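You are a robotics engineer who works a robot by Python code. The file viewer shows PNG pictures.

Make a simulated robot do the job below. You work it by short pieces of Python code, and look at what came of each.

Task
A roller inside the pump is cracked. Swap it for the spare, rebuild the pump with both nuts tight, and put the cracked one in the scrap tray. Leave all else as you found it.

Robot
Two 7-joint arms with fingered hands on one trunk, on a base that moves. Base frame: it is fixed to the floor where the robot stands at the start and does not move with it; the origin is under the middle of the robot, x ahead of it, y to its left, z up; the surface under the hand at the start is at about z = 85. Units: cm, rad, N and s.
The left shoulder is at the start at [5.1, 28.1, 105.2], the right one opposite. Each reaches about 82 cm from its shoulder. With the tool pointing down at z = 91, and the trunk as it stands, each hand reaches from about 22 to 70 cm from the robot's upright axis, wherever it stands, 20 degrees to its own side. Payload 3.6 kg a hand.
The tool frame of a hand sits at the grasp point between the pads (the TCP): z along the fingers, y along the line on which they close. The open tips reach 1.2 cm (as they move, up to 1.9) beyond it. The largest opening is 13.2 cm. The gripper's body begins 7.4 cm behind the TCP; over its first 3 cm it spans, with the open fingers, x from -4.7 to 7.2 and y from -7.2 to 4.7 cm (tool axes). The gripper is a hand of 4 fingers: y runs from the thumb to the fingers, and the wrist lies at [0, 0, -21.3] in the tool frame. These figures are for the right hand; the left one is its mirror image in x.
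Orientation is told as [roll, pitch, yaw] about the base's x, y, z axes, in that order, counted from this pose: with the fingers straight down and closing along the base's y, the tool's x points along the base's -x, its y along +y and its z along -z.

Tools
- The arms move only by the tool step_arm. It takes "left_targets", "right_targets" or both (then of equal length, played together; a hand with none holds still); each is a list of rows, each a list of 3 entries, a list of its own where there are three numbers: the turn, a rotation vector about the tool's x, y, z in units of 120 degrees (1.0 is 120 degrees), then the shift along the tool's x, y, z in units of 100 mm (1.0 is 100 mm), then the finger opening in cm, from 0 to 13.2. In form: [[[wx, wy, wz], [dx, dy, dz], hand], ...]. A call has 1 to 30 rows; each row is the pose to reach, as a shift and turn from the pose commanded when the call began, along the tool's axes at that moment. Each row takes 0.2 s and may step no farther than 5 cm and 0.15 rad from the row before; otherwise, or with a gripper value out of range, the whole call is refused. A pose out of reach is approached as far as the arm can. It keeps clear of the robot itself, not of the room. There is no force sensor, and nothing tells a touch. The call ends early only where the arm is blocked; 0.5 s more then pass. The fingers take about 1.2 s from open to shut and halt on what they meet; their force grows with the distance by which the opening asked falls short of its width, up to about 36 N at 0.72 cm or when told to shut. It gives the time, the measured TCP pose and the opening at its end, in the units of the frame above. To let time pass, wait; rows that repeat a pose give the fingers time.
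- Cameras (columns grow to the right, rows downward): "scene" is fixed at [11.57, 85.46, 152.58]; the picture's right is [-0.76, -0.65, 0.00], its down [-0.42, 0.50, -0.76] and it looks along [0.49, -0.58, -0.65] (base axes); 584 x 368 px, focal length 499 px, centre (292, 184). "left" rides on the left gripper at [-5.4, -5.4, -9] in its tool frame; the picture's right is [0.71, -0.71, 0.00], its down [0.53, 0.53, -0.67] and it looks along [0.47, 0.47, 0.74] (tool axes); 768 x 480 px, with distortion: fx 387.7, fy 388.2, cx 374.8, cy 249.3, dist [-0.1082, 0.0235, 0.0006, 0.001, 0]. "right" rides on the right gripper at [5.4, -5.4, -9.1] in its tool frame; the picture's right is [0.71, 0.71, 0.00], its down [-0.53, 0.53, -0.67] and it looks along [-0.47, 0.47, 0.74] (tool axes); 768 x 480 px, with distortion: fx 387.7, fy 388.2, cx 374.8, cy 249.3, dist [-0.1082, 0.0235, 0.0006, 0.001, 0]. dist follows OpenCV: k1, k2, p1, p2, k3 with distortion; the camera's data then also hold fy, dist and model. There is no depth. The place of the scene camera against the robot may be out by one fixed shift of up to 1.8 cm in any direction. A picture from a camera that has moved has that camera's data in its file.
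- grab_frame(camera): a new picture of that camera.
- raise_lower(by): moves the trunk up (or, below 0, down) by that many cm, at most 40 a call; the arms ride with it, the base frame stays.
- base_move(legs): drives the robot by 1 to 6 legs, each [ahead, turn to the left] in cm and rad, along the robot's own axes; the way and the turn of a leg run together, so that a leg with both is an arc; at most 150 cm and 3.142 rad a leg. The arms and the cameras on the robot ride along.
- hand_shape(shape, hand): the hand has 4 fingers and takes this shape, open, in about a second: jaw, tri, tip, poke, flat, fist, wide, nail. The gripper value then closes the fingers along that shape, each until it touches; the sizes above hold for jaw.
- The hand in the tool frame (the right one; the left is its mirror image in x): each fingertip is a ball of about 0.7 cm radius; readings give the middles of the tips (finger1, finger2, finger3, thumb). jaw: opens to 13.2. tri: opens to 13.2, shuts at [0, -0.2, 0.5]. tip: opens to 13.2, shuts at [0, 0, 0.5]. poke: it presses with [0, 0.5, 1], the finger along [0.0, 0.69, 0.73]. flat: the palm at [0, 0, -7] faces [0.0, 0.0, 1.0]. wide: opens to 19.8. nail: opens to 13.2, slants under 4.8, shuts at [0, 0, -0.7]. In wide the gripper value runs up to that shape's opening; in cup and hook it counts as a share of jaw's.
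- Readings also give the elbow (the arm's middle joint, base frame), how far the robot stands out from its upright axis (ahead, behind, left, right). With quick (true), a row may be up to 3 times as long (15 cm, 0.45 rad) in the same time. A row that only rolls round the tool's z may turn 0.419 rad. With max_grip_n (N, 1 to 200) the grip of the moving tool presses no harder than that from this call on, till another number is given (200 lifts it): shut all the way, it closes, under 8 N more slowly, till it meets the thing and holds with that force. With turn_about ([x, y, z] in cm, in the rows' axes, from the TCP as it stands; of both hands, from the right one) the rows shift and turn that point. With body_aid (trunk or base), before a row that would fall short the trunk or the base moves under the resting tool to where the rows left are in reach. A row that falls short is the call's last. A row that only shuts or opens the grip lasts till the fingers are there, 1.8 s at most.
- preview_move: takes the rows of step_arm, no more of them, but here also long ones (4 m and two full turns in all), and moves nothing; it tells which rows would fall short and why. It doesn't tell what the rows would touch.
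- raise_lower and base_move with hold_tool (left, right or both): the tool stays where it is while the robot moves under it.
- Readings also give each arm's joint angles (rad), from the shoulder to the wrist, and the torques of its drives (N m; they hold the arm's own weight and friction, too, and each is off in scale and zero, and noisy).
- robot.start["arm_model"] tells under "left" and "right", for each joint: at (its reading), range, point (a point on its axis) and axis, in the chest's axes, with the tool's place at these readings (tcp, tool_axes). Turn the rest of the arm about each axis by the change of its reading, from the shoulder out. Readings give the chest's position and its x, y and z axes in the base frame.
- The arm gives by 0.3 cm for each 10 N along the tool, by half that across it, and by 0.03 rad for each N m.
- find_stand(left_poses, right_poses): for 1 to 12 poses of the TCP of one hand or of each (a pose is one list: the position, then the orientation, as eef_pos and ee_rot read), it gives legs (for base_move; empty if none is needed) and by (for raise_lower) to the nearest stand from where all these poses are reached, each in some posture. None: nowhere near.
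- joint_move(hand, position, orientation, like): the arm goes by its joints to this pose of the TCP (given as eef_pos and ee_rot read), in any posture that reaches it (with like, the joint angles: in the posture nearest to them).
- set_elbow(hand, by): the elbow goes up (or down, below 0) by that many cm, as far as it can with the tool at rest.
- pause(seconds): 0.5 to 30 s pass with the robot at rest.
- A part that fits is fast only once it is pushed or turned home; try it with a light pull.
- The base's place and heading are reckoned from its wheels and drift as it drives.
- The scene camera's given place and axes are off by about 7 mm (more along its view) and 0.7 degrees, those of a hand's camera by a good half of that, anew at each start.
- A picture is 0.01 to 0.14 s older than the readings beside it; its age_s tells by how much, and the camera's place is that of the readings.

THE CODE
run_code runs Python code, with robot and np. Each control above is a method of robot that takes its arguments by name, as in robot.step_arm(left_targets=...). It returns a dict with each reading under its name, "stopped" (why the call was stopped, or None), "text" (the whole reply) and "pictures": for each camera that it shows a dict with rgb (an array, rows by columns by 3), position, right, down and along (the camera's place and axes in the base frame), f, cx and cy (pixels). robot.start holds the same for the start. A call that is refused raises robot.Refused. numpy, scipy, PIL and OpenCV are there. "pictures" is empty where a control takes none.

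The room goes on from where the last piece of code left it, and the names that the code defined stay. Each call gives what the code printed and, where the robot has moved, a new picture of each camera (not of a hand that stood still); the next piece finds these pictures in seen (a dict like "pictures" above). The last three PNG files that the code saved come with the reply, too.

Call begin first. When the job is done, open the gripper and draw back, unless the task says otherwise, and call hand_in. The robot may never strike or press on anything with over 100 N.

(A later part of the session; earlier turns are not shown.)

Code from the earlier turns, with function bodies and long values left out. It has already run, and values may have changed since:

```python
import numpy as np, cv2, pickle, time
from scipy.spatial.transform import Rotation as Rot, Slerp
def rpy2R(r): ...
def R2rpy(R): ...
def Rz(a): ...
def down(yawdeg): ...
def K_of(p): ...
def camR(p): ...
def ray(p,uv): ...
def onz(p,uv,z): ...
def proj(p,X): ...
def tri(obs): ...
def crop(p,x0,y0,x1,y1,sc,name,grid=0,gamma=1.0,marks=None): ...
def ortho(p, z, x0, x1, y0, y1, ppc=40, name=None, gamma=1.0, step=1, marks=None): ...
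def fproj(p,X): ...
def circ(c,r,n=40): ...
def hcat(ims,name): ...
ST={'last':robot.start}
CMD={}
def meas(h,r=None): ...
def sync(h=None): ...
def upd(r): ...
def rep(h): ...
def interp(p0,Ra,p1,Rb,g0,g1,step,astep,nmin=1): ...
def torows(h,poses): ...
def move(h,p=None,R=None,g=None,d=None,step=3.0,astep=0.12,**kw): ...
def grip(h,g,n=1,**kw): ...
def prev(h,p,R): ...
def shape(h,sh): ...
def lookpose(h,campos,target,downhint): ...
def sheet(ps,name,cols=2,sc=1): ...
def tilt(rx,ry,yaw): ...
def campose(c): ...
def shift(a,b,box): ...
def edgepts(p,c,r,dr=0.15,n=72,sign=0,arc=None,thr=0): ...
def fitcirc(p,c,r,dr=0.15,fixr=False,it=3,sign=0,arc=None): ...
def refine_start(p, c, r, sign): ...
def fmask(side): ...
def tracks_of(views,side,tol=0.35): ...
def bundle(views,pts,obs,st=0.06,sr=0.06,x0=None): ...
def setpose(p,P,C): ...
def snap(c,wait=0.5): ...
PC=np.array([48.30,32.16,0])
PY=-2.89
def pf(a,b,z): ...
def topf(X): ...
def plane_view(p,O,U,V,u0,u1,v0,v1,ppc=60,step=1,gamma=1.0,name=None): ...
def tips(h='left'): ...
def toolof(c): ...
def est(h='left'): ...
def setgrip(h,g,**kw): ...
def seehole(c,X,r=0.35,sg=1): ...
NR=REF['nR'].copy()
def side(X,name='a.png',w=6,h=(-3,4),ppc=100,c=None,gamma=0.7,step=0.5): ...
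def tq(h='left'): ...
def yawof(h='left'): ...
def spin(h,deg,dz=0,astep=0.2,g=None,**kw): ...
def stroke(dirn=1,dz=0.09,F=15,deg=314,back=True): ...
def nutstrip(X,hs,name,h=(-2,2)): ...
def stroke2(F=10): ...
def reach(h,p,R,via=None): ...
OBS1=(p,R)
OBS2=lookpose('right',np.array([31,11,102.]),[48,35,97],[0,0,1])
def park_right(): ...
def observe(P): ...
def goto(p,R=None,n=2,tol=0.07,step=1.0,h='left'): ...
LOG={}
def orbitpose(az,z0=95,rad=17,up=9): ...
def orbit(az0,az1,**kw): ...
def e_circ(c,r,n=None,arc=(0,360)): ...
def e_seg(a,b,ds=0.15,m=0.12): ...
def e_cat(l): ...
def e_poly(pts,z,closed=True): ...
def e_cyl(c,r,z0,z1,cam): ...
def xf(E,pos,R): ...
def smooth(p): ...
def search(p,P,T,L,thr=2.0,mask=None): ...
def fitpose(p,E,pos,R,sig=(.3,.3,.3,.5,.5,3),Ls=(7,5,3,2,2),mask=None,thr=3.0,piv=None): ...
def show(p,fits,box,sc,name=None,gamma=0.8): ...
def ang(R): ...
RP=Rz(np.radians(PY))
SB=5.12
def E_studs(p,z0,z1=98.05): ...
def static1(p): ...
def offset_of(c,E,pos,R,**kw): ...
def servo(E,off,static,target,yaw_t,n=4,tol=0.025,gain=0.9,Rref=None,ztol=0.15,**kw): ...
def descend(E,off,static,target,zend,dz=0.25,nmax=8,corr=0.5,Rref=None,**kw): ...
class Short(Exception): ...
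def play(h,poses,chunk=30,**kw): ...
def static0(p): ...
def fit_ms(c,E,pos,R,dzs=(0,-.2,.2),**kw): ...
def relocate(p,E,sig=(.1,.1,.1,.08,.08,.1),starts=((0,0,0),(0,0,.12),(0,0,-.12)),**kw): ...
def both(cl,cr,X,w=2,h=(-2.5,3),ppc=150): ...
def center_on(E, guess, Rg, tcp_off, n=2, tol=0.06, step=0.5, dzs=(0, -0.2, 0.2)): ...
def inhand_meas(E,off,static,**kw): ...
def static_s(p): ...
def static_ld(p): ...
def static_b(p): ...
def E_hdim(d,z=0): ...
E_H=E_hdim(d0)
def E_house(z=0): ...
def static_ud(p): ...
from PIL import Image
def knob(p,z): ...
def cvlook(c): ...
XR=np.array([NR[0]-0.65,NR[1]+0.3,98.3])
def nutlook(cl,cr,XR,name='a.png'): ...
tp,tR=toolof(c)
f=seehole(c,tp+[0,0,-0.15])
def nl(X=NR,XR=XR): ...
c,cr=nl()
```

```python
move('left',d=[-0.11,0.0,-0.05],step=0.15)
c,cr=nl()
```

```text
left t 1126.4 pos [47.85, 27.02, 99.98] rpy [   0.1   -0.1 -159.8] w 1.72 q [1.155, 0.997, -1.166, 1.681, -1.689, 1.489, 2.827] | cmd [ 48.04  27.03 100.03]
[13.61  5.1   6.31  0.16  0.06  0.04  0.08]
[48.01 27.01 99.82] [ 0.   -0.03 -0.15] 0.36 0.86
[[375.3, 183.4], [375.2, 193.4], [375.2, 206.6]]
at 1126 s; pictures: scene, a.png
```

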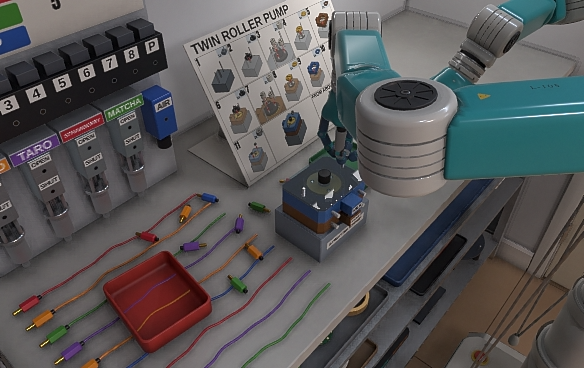

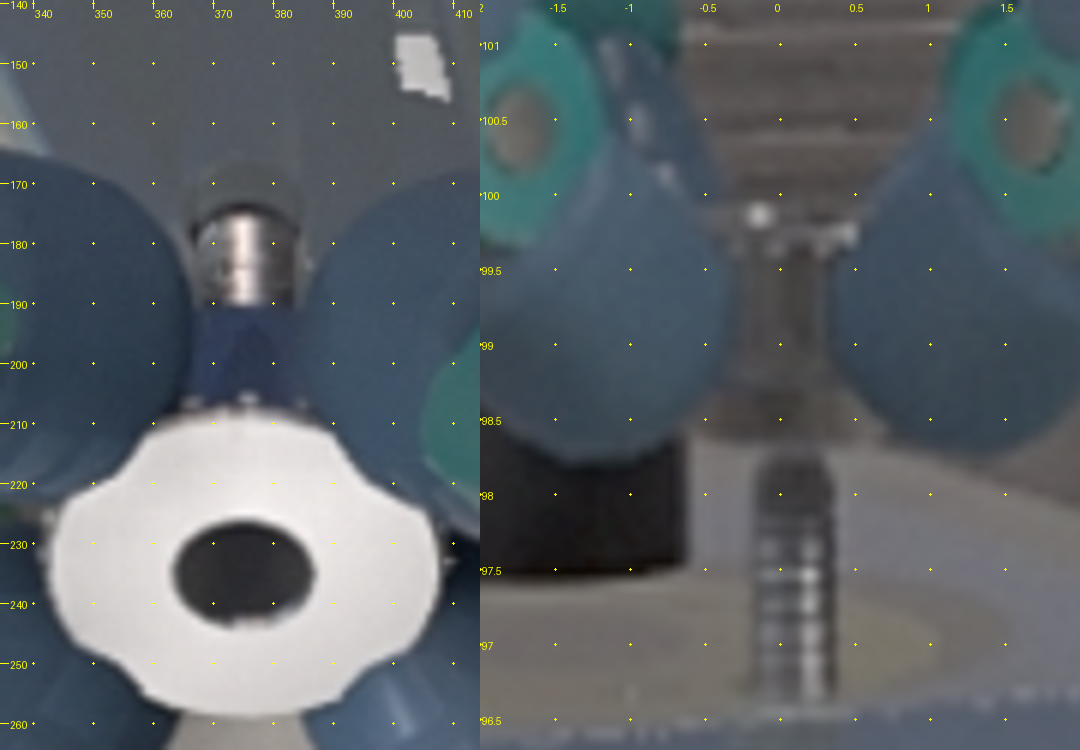

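```python
move('left',d=[0.04,-0.01,-0.2],step=0.1); rep('left'); print(tq())
move('left',d=[0,0,-0.25],step=0.1)
c,cr=nl()
```

```text
left t 1127.5 pos [48.03, 26.94, 99.83] rpy [   0.1   -0.1 -159.8] w 1.72 q [1.155, 0.993, -1.166, 1.679, -1.691, 1.487, 2.827] | cmd [48.08 27.02 99.83]
[13.14  5.65  6.19  0.62  0.1   0.07  0.08]
left t 1129.2 pos [48.03, 26.94, 99.52] rpy [   0.1   -0.1 -159.8] w 1.72 q [1.15, 0.99, -1.169, 1.677, -1.698, 1.482, 2.829] | cmd [48.08 27.02 99.58]
[13.4   4.81  5.91  0.71  0.2  -0.03  0.08]
[48.05 26.94 99.24] [ 0.   -0.02 -0.15] 0.36 0.88
[[375.2, 192.3], [375.2, 202.9], [375.2, 217.0]]
at 1129 s; pictures: scene, left, a.png
```

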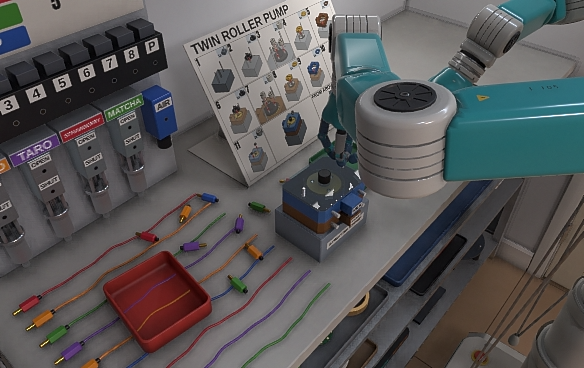

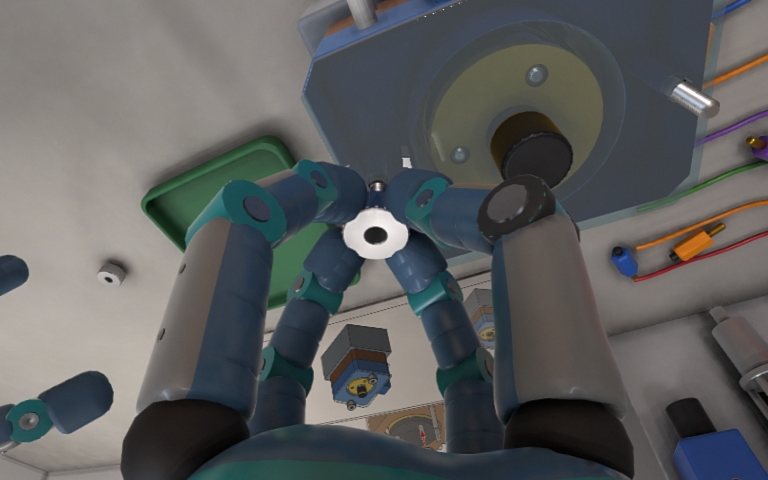

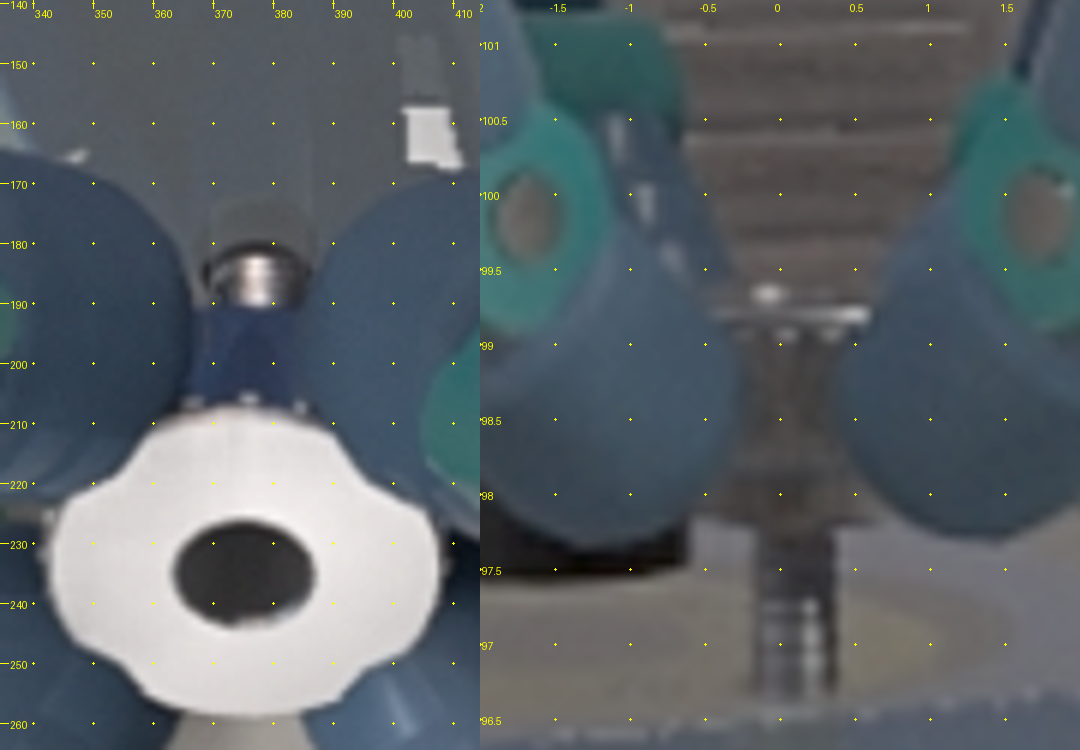

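```python
move('left',d=[0.02,0.05,-0.3],step=0.1); rep('left'); print(tq())
move('left',d=[0,0,-0.3],step=0.1); rep('left'); print(tq())
move('left',d=[0,0,-0.2],step=0.1)
c,cr=nl()
```

```text
left t 1130.5 pos [47.99, 26.93, 99.26] rpy [   0.1   -0.1 -159.8] w 1.72 q [1.145, 0.988, -1.171, 1.674, -1.702, 1.477, 2.826] | cmd [48.1  27.07 99.28]
[12.96  5.74  6.16  0.57  0.08  0.02  0.08]
left t 1131.6 pos [48.15, 27.08, 98.98] rpy [   0.1   -0.1 -159.8] w 1.72 q [1.141, 0.988, -1.173, 1.672, -1.703, 1.471, 2.824] | cmd [48.1  27.07 98.98]
[13.08  5.79  5.89  0.37  0.06  0.15  0.04]
left t 1133.1 pos [47.97, 27.15, 98.74] rpy [   0.1   -0.1 -159.8] w 1.72 q [1.138, 0.986, -1.175, 1.669, -1.707, 1.468, 2.82] | cmd [48.1  27.07 98.78]
[13.28  6.38  6.04 -0.06 -0.27  0.32  0.04]
[48.08 26.98 98.71] [-0.02 -0.03 -0.15] 0.36 0.78
[[375.1, 200.4], [375.0, 211.7], [374.9, 226.8]]
at 1133 s; pictures: scene, left, a.png
```

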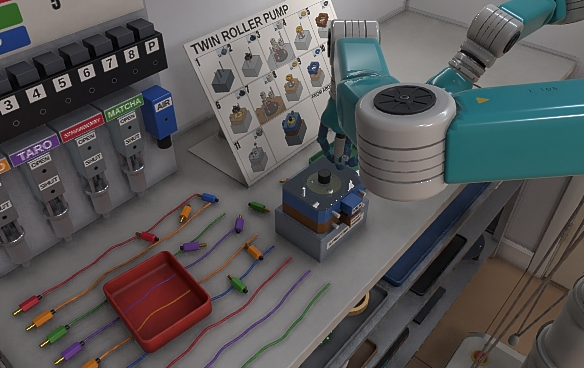

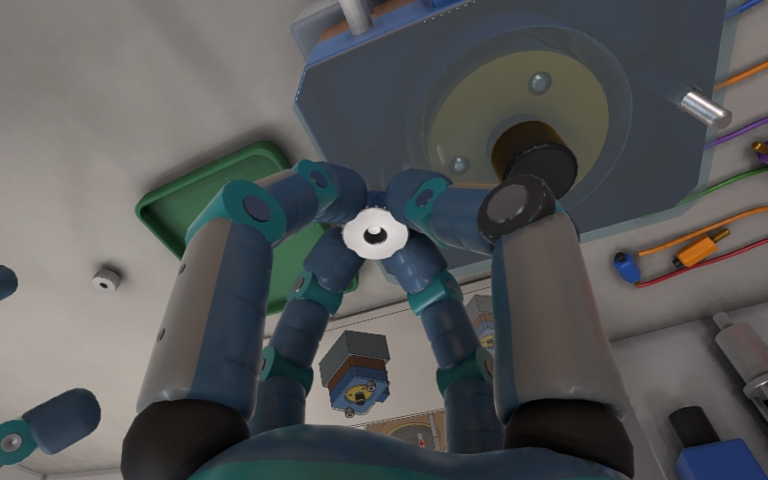

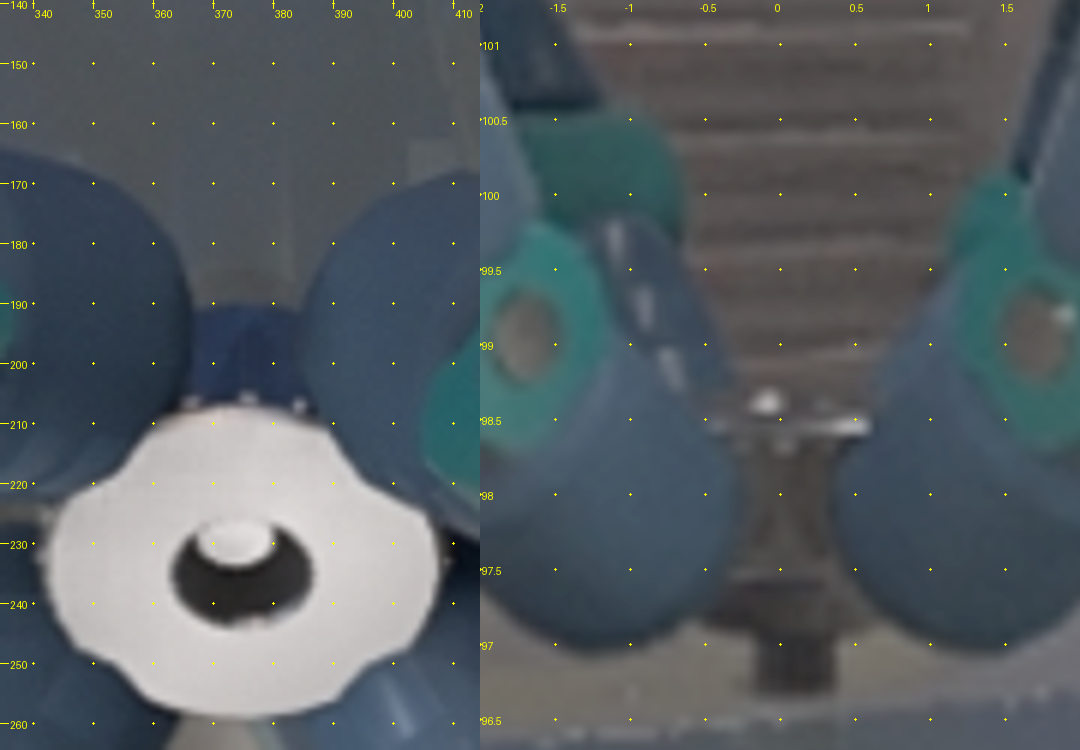

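```python
move('left',d=[0,0,-0.08],step=0.1); rep('left'); print(tq())
def tstroke(F=15,dz=0.087,deg=310.5,parts=6,back=True,lim=0.45,first=True):
    if first: grip('left',0,max_grip_n=F)
    w=ST['last']['left_width']; done=0; out=[]
    for k in range(parts):
        try: spin('left',-deg/parts,dz=-dz/parts,astep=0.2)
        except Short: print('short'); raise
        done+=deg/parts
        p,R=meas('left'); lag=np.degrees(Rot.from_matrix(R@CMD['left'][1].T).as_rotvec())[2]
        out.append((round(float(tq()[6]),2),round(float(lag),1),round(float(p[2]),2),ST['last']['left_width']))
        if abs(tq()[6])>lim: break
    print('w',w,out,'cmd',CMD['left'][0].round(2))
    grip('left',3.2); cr=snap('right',0.5); cl=snap('left',0)
    if back: spin('left',done,astep=0.41)
    return cl,cr
H1=[]
H1.append(tstroke(F=10,first=False))
c,cr=nl()
```

```text
left t 1133.8 pos [47.95, 26.89, 98.56] rpy [   0.1   -0.1 -159.8] w 1.72 q [1.136, 0.984, -1.175, 1.67, -1.709, 1.466, 2.822] | cmd [48.1  27.07 98.7 ]
[13.04  6.03  5.77  0.14 -0.11  0.46  0.06]
w 1.72 [(0.05, -0.2, 98.53, 1.75), (0.11, -0.3, 98.52, 1.76), (0.03, -0.3, 98.52, 1.73), (0.01, 0.1, 98.55, 1.72), (0.09, -0.1, 98.53, 1.72), (0.08, -0.1, 98.5, 1.72)] cmd [48.1  27.07 98.62]
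left t 1149.3 pos [48.04, 26.88, 98.64] rpy [   0.1    0.1 -159.6] w 3.12 q [1.126, 0.976, -1.168, 1.667, -1.721, 1.47, 2.827] | cmd [48.1  27.07 98.62]
[13.17  5.18  6.07  0.47  0.04  0.1   0.04]
[47.86 26.98 98.46] [-0.07  0.1  -0.15] 0.36 0.93
[[377.8, 202.2], [377.9, 213.8], [378.0, 229.3]]
at 1149 s; pictures: scene, left, a.png
```

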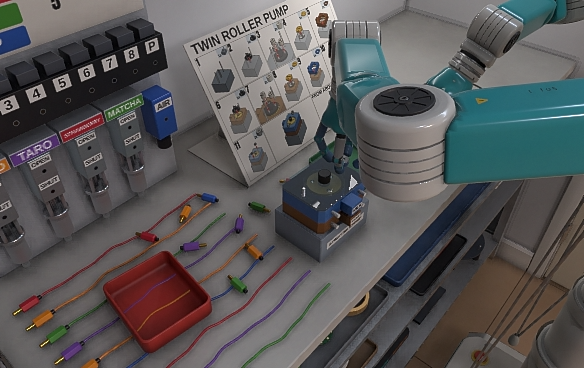

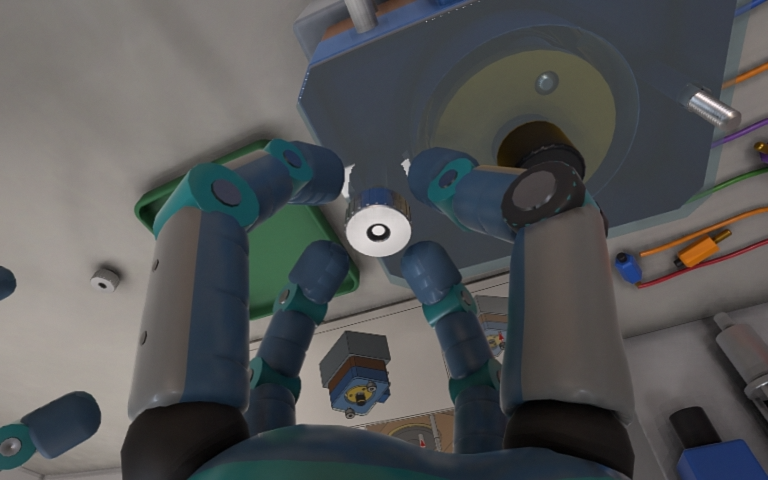

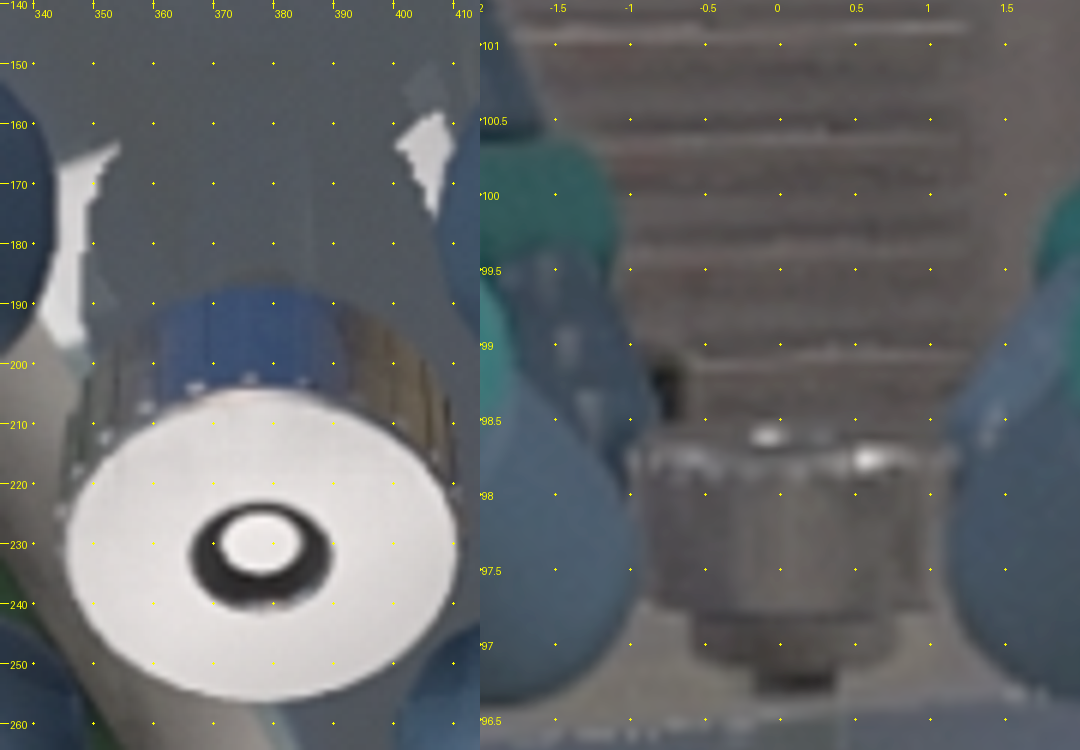

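```python
move('left',d=[0,0.05,-0.1],step=0.1)
H1.append(tstroke(F=15,parts=4))
H1.append(tstroke(F=15,parts=6))
c,cr=nl()
def strip(H,XR,name='b.png'):
    ims=[]
    for cl,cr in H:
        side(XR,'tmp.png',w=1.3,h=(-2,0.6),ppc=130,c=cr); ims.append(Image.open('tmp.png').copy())
    import os; os.remove('tmp.png'); hcat(ims,name)
strip(H1,XR)
```

```text
w 1.41 [(0.04, -0.2, 98.45, 1.41), (0.09, -0.1, 98.41, 1.43), (-0.01, -0.1, 98.41, 1.42), (0.0, -0.5, 98.37, 1.43)] cmd [48.1  27.12 98.43]
w 1.58 [(0.05, -0.2, 98.35, 1.72), (0.03, -0.2, 98.32, 1.74), (0.01, -0.4, 98.3, 1.74), (0.02, -0.3, 98.37, 1.74), (0.03, -0.5, 98.35, 1.74), (0.0, -0.3, 98.23, 1.74)] cmd [48.1  27.12 98.34]
left t 1180.8 pos [47.98, 26.93, 98.31] rpy [   0.     0.2 -159.3] w 3.28 q [1.101, 0.963, -1.147, 1.658, -1.744, 1.477, 2.826] | cmd [48.1  27.12 98.34]
[13.23  5.83  6.02  0.57  0.08  0.1   0.03]
[48.17 26.87 98.15] [-0.07  0.02 -0.15] 0.36 0.94
[[375.6, 208.4], [375.6, 220.4], [375.7, 236.6]]
at 1181 s; pictures: scene, a.png, b.png
```

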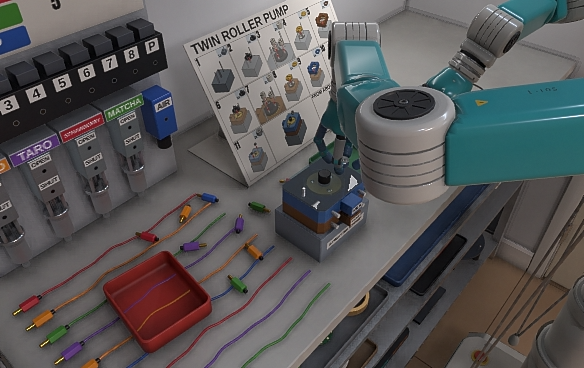

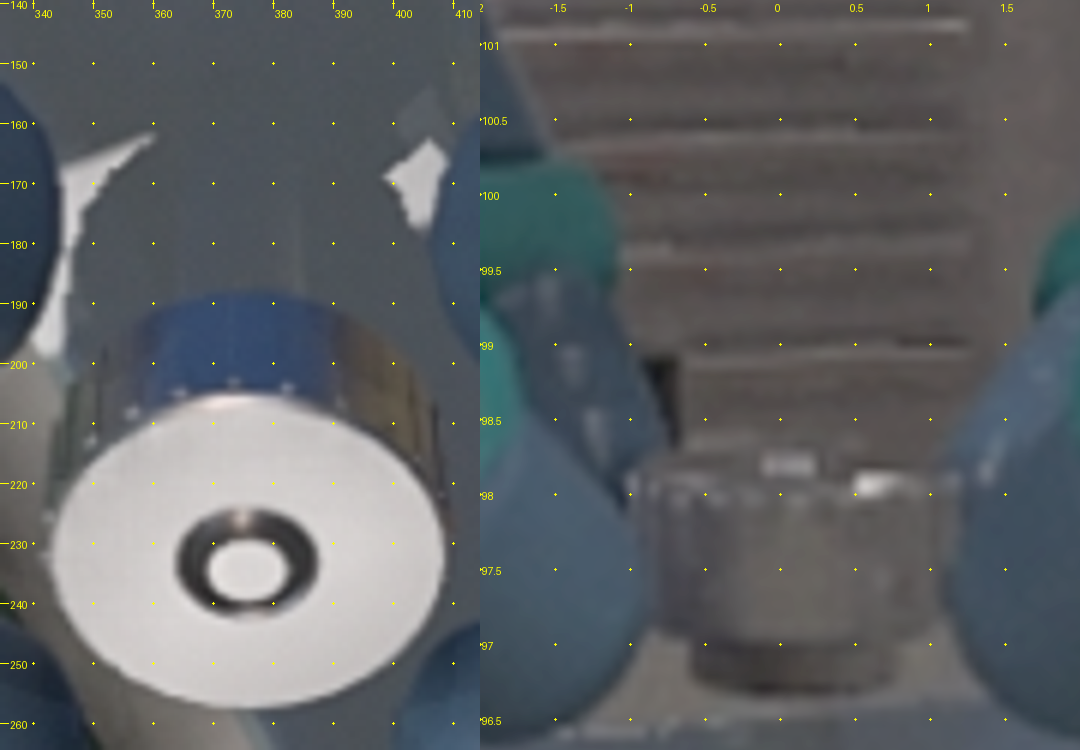

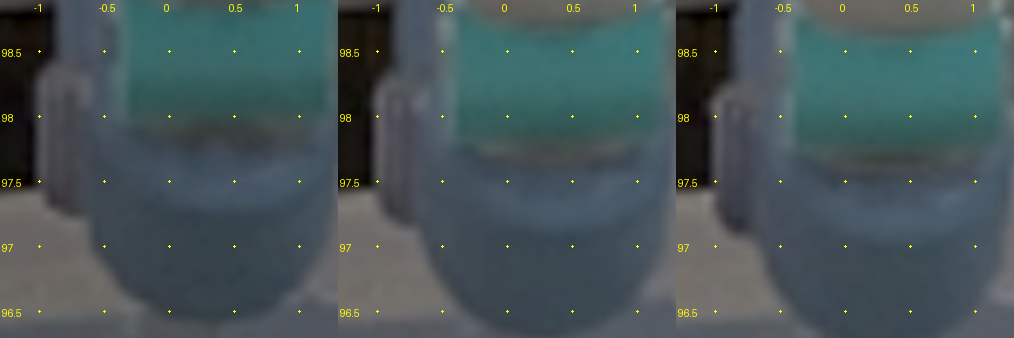

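```python
H1.append(tstroke(F=20,dz=0.04,parts=14,lim=0.3,back=False))
c,cr=nl()
```

```text
w 1.55 [(0.03, 0.0, 98.24, 1.52), (0.05, -0.2, 98.24, 1.51), (0.06, 0.1, 98.24, 1.51), (0.12, -0.2, 98.22, 1.52), (0.0, -0.1, 98.21, 1.53), (0.03, -0.3, 98.2, 1.53), (0.09, -0.2, 98.22, 1.56), (0.05, 0.2, 98.21, 1.55), (-0.03, 0.1, 98.23, 1.55), (-0.01, 0.1, 98.22, 1.55), (-0.1, 0.2, 98.21, 1.55), (-0.23, 0.3, 98.22, 1.56), (-0.25, 0.4, 98.23, 1.55), (-0.23, 0.6, 98.21, 1.56)] cmd [48.1  27.12 98.3 ]
left t 1198.5 pos [48.04, 27.17, 98.37] rpy [   0.    -0.2 -110.1] w 3.32 q [1.223, 1.007, -1.337, 1.663, -1.651, 1.354, -2.587] | cmd [48.1  27.12 98.3 ]
[13.23  5.4   5.98 -0.12  0.09  0.06  0.03]
[47.86 26.96 98.31] [-0.05 -0.26 -0.15] 0.36 0.86
[[369.5, 203.7], [369.2, 215.4], [368.9, 231.2]]
at 1199 s; pictures: scene, left, a.png
```

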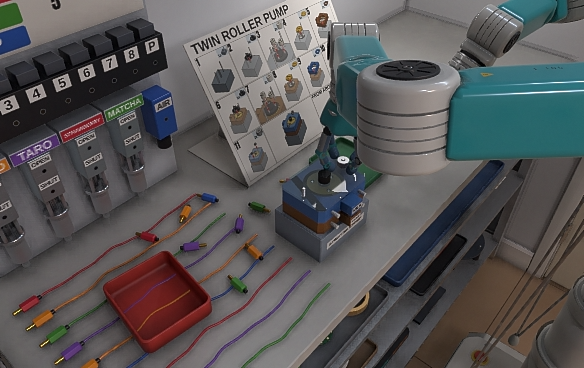

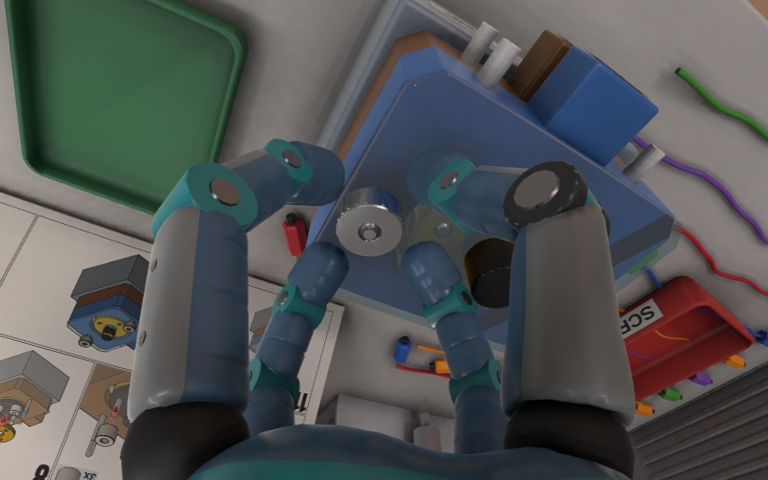

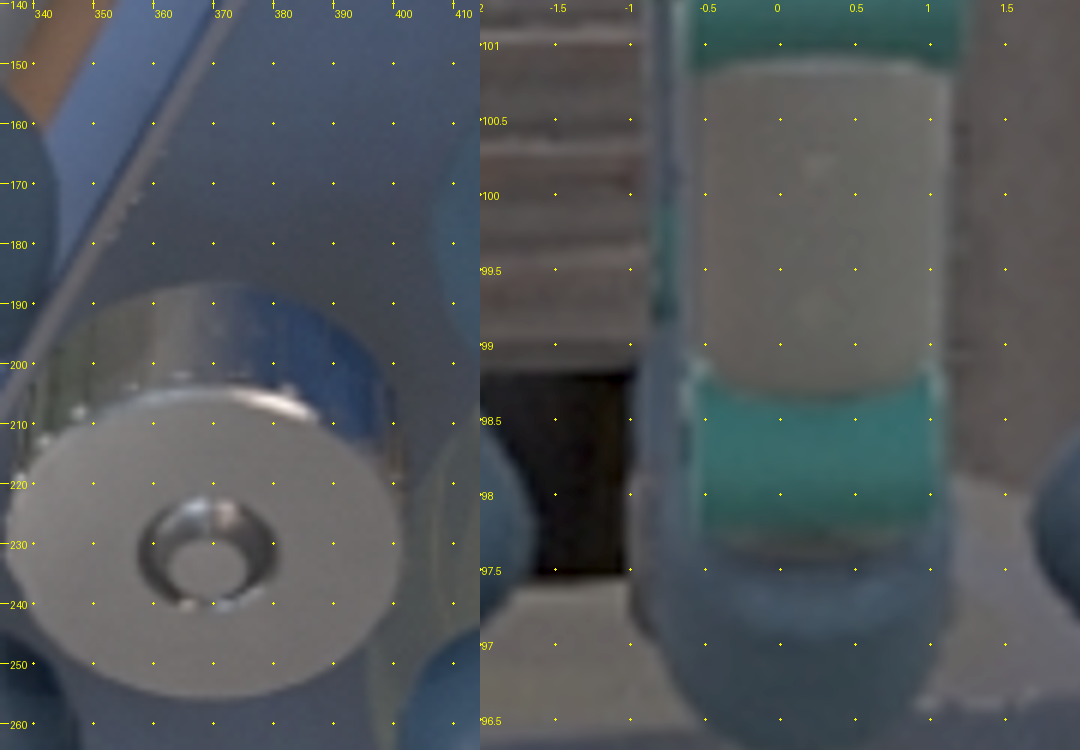

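```python
spin('left',20.5+110+45,astep=0.41)
c=snap('left',0.6); tp,tR=toolof(c); f=seehole(c,tp+[0,0,-0.15]); e=f[0]-tp; print(e)
move('left',d=[e[0]*0.8,e[1]*0.8,0],step=0.1)
c0=snap('left',0.6); tp,tR=toolof(c0); f=seehole(c0,tp+[0,0,-0.15]); print(f[0]-tp)
H1.append(tstroke(F=36,dz=0.0,deg=90,parts=9,lim=0.75,back=False))
c,cr=nl()
```

```text
[ 0.094 -0.087 -0.15 ]
[-0.1   -0.004 -0.15 ]
w 1.67 [(-0.21, 0.3, 98.21, 1.76), (-0.3, 0.8, 98.3, 1.76), (-0.32, 0.9, 98.36, 1.75), (-0.44, 0.7, 98.25, 1.76), (-0.46, 0.8, 98.2, 1.76), (-0.48, 1.0, 98.28, 1.72), (-0.51, 0.8, 98.24, 1.72), (-0.56, 0.9, 98.31, 1.72), (-0.25, 0.6, 98.05, 1.82)] cmd [48.17 27.05 98.3 ]
left t 1212.9 pos [48.2, 27.03, 98.33] rpy [  0.2   0.1 -24.5] w 3.12 q [1.216, 1.002, -1.302, 1.663, -1.658, 1.389, -1.091] | cmd [48.17 27.05 98.3 ]
[13.32  5.25  6.13  0.13  0.1   0.01  0.05]
[47.85 27.13 98.13] [-0.22  0.08 -0.15] 0.38 0.6
[[381.2, 214.2], [381.4, 226.3], [381.7, 242.6]]
at 1213 s; pictures: scene, left, a.png
```

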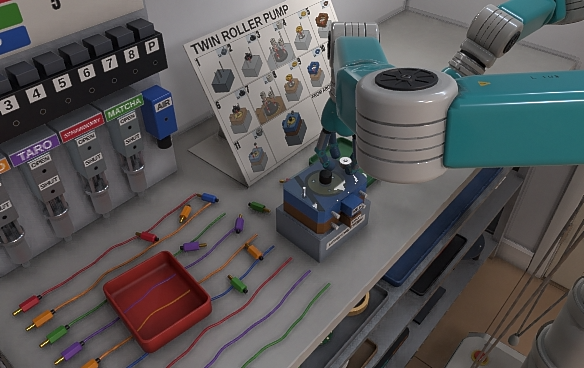

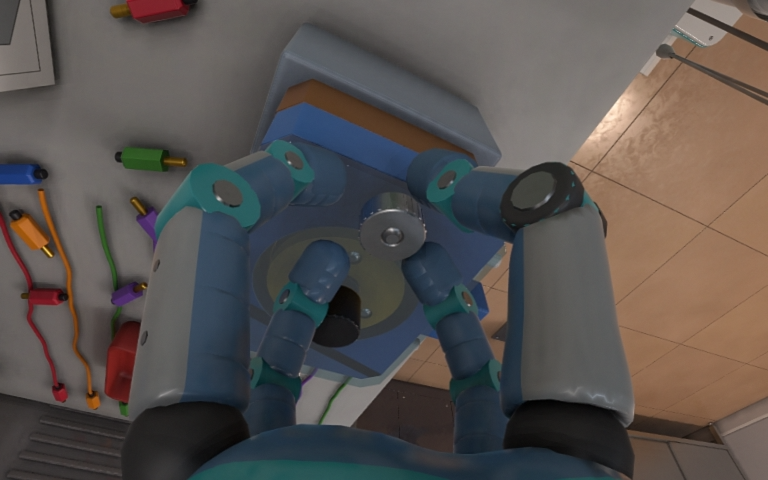

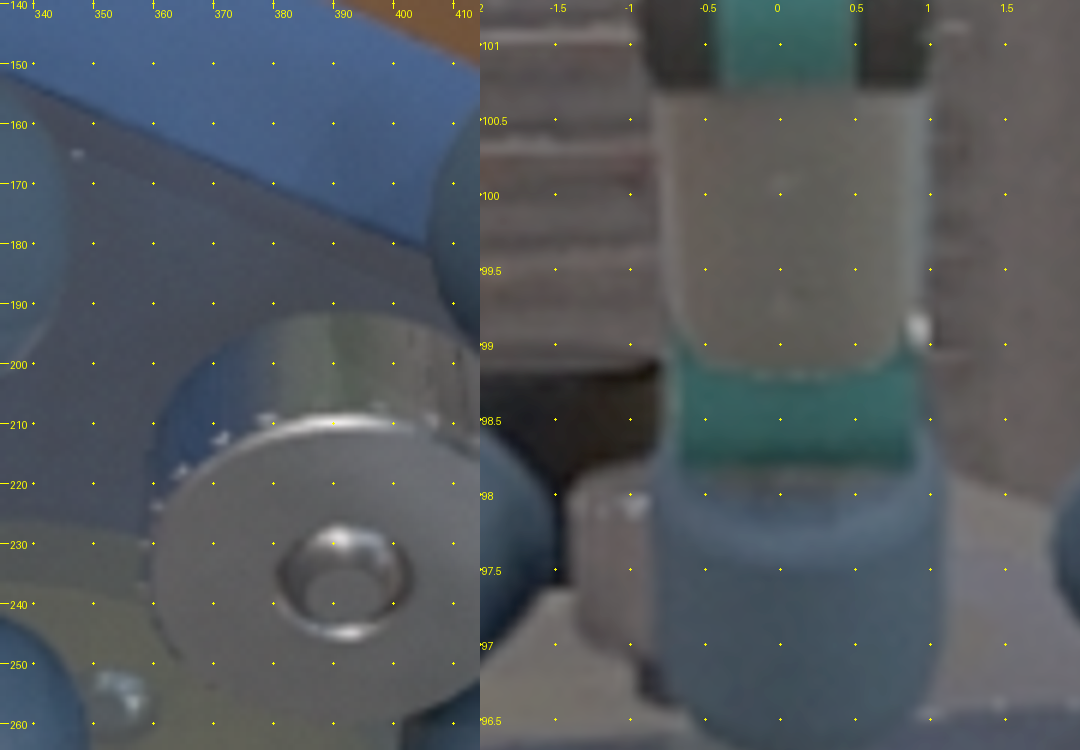

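```python
move('left',d=[0,0,4],step=0.8)
move('left',[48.3,32.1,102.8],down(PY-45))
c=snap('left',0.8); cr=snap('right',0)
f=fit_ms(c,E_H,pf(0,0,96.35),RP,sig=(.5,.5,.2,.5,.5,5)); print(topf(f['pos']).round(2),ang(RP.T@f['R']).round(2),f['n'])
show(c,[f],(200,0,560,300),3,'a.png')
side(XR,'b.png',w=5,h=(-4,2),ppc=100,c=cr)
```

```text
[-0.29 -0.08 96.27] [ 0.08 -0.22 -2.21] 219
at 1216 s; pictures: scene, left, a.png, b.png
```

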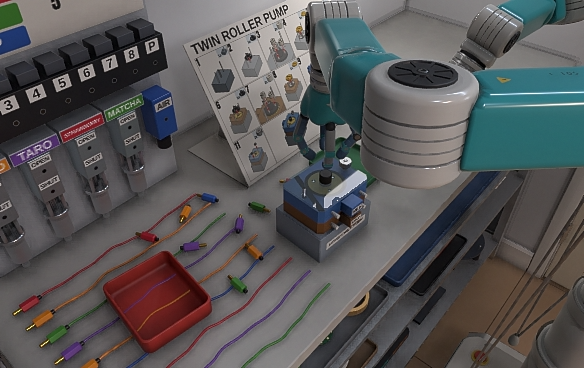

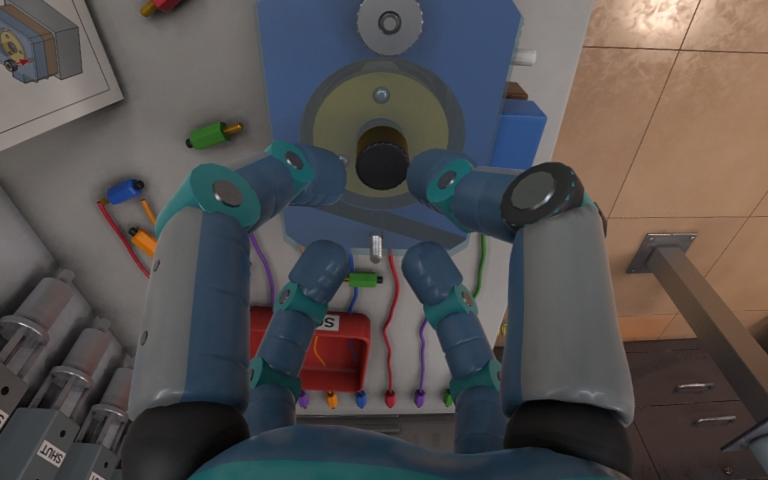

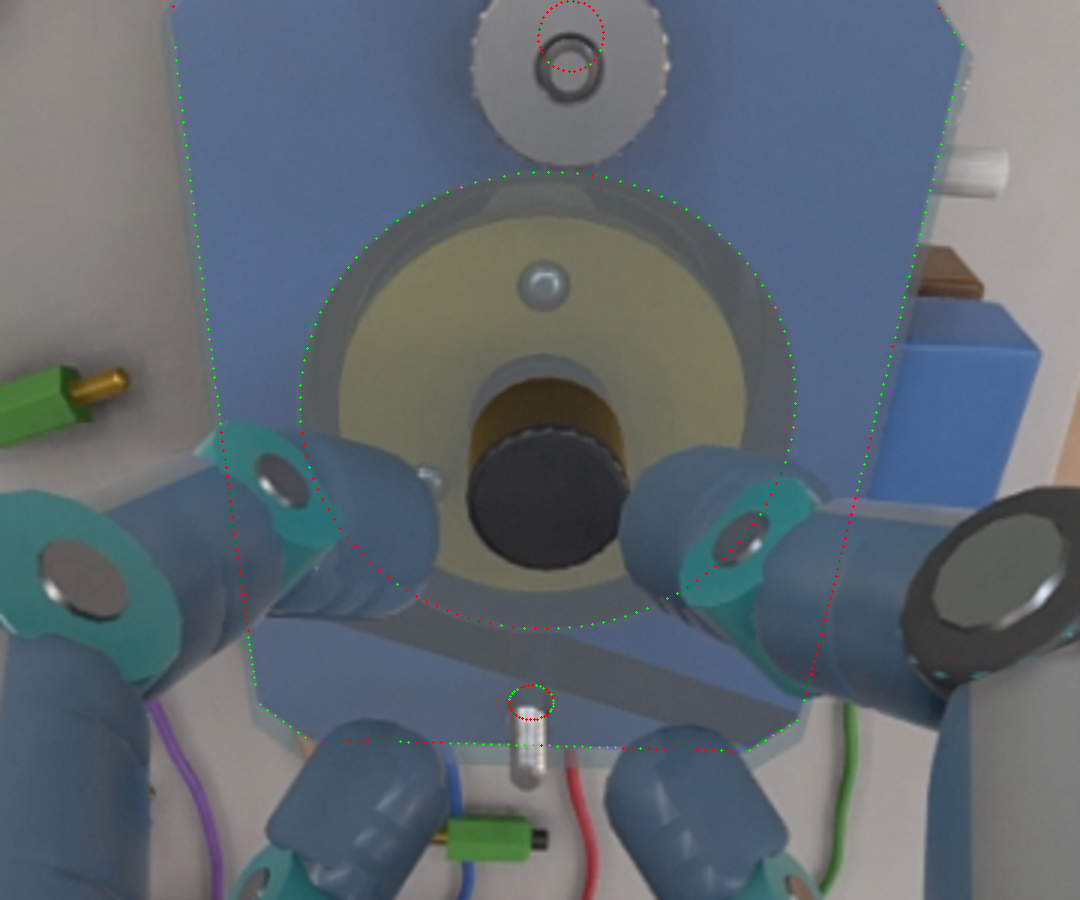

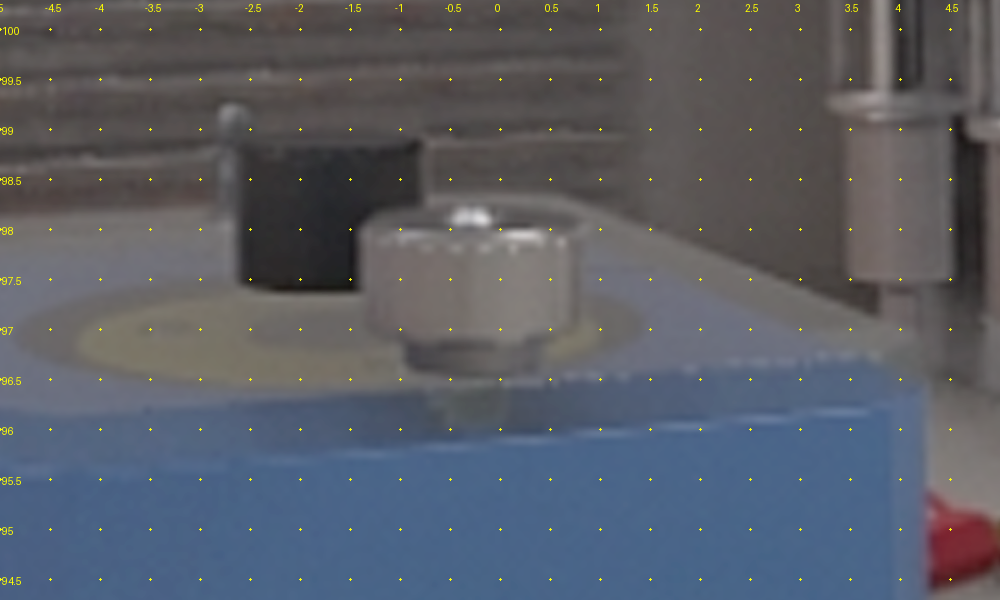

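```python
PC0,PY0=PC.copy(),PY
NLn=f['pos']+f['R']@np.array([0.06,SB,2.0]); NRn=f['pos']+f['R']@np.array([0.06,-SB,2.0]); print(NLn,NRn, topf(onz(c,(376,257.5),98.3)),onz(c,(376,257.5),98.3))
LOG['nut1_done']=c; LOG['nut1_doner']=cr
park_right()
move('left',[48.3,30,104],down(-63))
move('left',[52.8,-1.1,103],down(-63))
print(reach('left',[52.8,-1.1,86.4],down(-63))[0])
move('left',[52.8,-1.1,89.0],step=2)
c=snap('left',0.8); rep('left')
f=seehole(c,np.array([52.7,-1.1,86.4])); print(f)
```

```text
[48.518 37.19  98.277] [47.608 26.99  98.262] [-0.046  4.82  98.3  ] [48.497 36.976 98.3  ]
True
left t 1226.8 pos [52.53, -1.18, 89.07] rpy [ -0.1  -0.1 -62.9] w 3.12 q [1.358, -0.002, -1.424, 0.602, -1.665, 1.283, -1.805] | cmd [52.8 -1.1 89. ]
(array([52.701, -1.133, 86.4  ]), np.float64(0.3601963355438968), 1.0)
at 1227 s; pictures: scene, right, left
```

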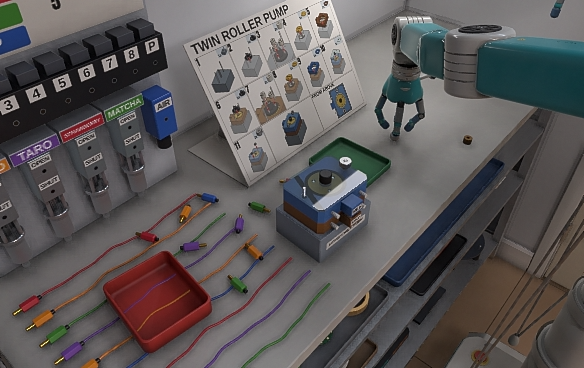

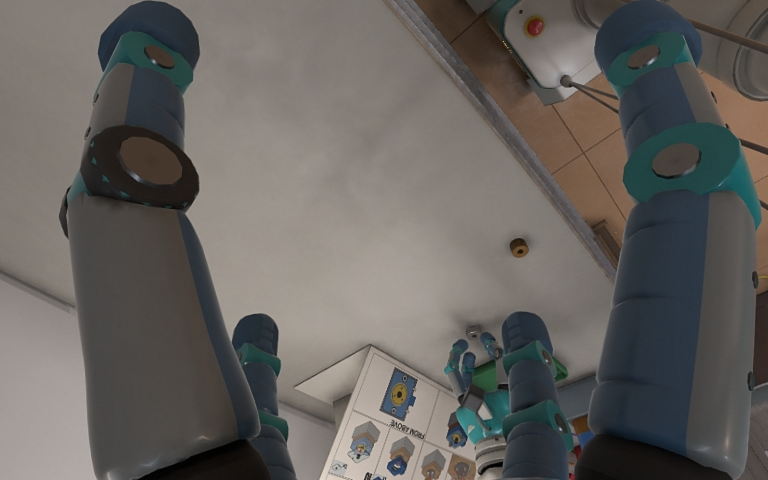

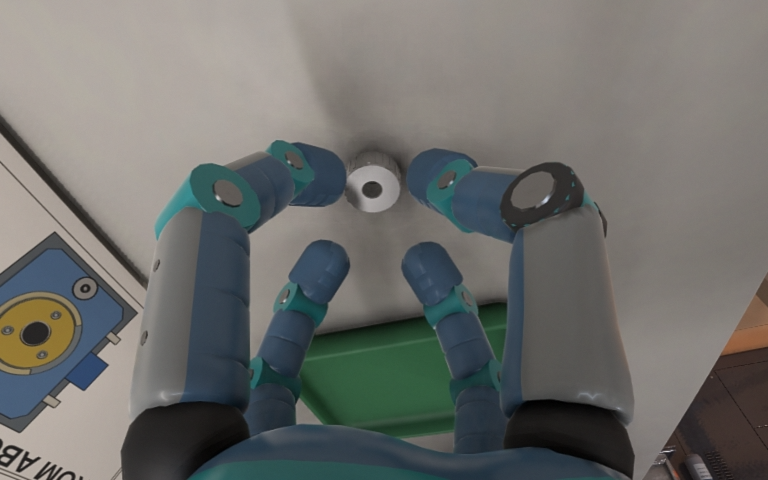

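```python
c=goto([52.70,-1.13,87.3],tol=0.1,n=1)
c=goto([52.70,-1.13,86.53],tol=0.06,step=0.4)
rep('left')
f=seehole(c,np.array([52.7,-1.13,86.4])); print(f, f[0]-toolof(c)[0])
crop(c,300,150,460,310,5,'a.png',grid=10)
```

```text
goto err [ 0.12 -0.1  -0.19] rot [-0.18  0.12  0.11]
goto err [ 0.   -0.1  -0.13] rot [-0.16  0.08  0.09]
left t 1232.8 pos [52.72, -1.06, 86.66] rpy [ -0.1  -0.1 -62.9] w 3.12 q [1.33, -0.093, -1.428, 0.415, -1.662, 1.243, -1.906] | cmd [52.88 -1.05 86.54]
(array([52.614, -1.192, 86.4  ]), np.float64(0.3591109714051751), 0.8194444444444444) [-0.064 -0.183 -0.259]
at 1233 s; pictures: scene, left, a.png
```

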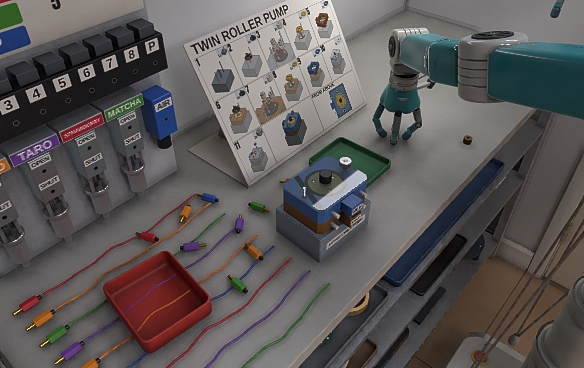

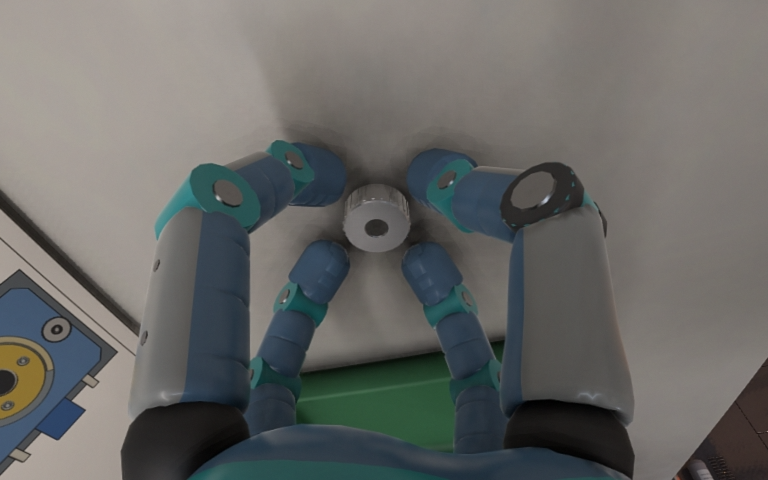

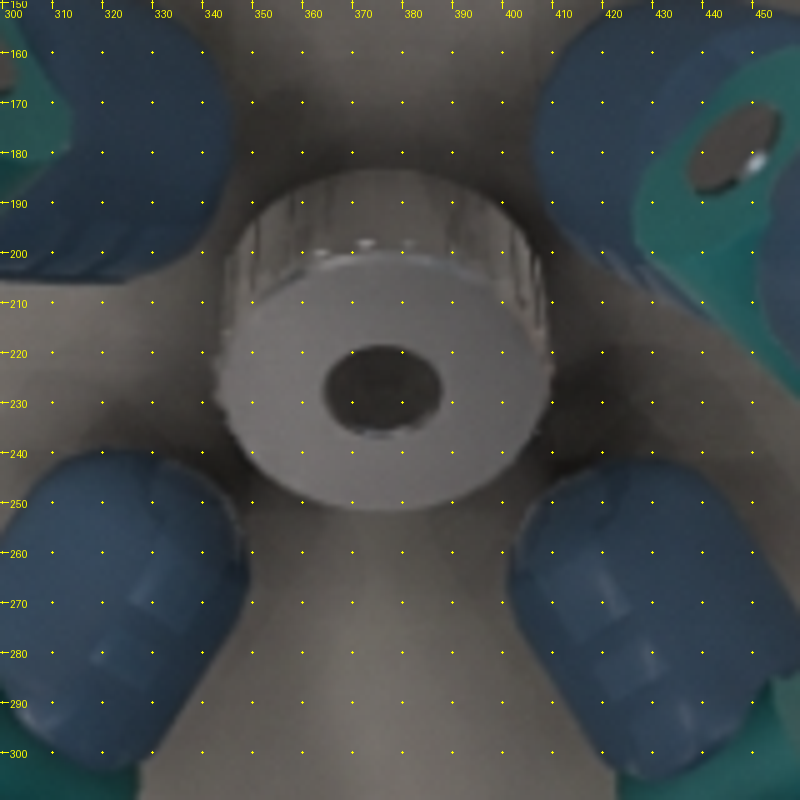

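```python
print(reach('left',CMD['left'][0]+[-0.06,-0.16,-0.12],down(-63))[0])
move('left',d=[-0.06,-0.16,-0.12],step=0.15)
c=snap('left',0.7); rep('left')
f=seehole(c,np.array([52.7,-1.13,86.4])); print(f, f[0]-toolof(c)[0], proj(c,f[0]))
crop(c,300,150,460,310,5,'a.png',grid=10)
```

```text
True
left t 1234.5 pos [52.55, -1.22, 86.47] rpy [ -0.1  -0.1 -62.9] w 3.12 q [1.328, -0.101, -1.428, 0.407, -1.66, 1.241, -1.908] | cmd [52.82 -1.21 86.42]
(array([52.852, -1.16 , 86.4  ]), np.float64(0.36130178776984656), 0.9166666666666666) [ 0.079  0.092 -0.264] [[374.278 235.601]]
at 1234 s; pictures: scene, a.png
```

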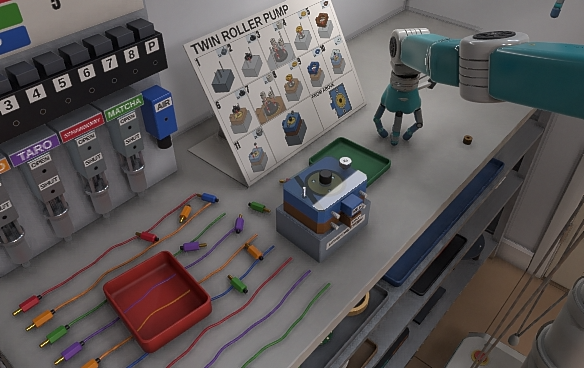

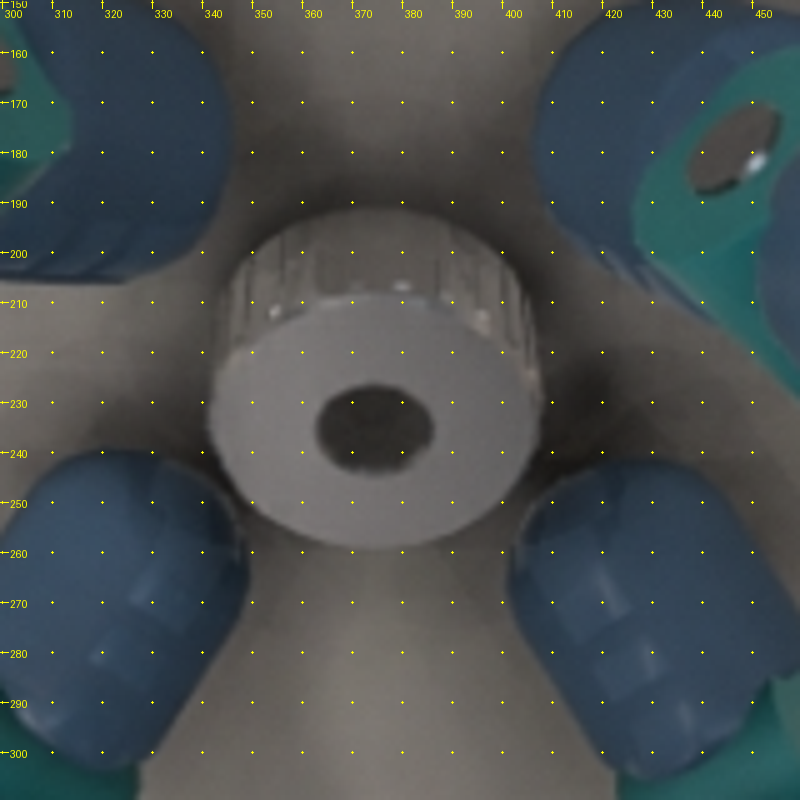

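```python
grip('left',0,max_grip_n=10); rep('left'); c1=snap('left',0.6)
move('left',d=[0,0,2],step=0.6); c2=snap('left',0.6); rep('left')
tp,tR=toolof(c2); f=seehole(c2,tp+[0,0,-0.15]); print(f,f[0]-tp)
hcat([crop(c1,320,170,440,290,4,None,grid=10),crop(c2,320,170,440,290,4,None,grid=10)],'a.png')
print(OBS1,OBS2)
if 1.4<ST['last']['left_width']<2.3:
    move('left',[52.8,-1.2,103.5],step=2.5)
    move('left',[NLn[0]+0.1,NLn[1],103.5],down(-45),step=2.5)
    observe(OBS2); rep('left')
    cr=snap('right',0.6); d=cr['position']-NLn; print(cr['position'],np.degrees(np.arctan2(d[1],d[0])))
```

```text
left t 1235.6 pos [52.57, -1.21, 86.47] rpy [ -0.1  -0.1 -62.9] w 1.33 q [1.328, -0.101, -1.428, 0.407, -1.66, 1.241, -1.906] | cmd [52.82 -1.21 86.42]
left t 1237.9 pos [52.54, -1.37, 88.53] rpy [ -0.1  -0.1 -62.9] w 1.38 q [1.354, -0.028, -1.428, 0.555, -1.662, 1.274, -1.827] | cmd [52.82 -1.21 88.42]
(array([52.672, -1.27 , 88.343]), np.float64(0.35896207194857904), 0.9583333333333334) [ 0.067  0.052 -0.15 ]
(array([41.528, 13.703, 99.536]), array([[-0.868, -0.434,  0.24 ],
       [-0.237,  0.789,  0.567],
       [-0.436,  0.436, -0.788]])) (array([37.727, 20.497, 99.616]), array([[-0.897, -0.257,  0.359],
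       [-0.043,  0.861,  0.507],
       [-0.439,  0.439, -0.783]]))
at 1238 s; pictures: scene, left, a.png
```

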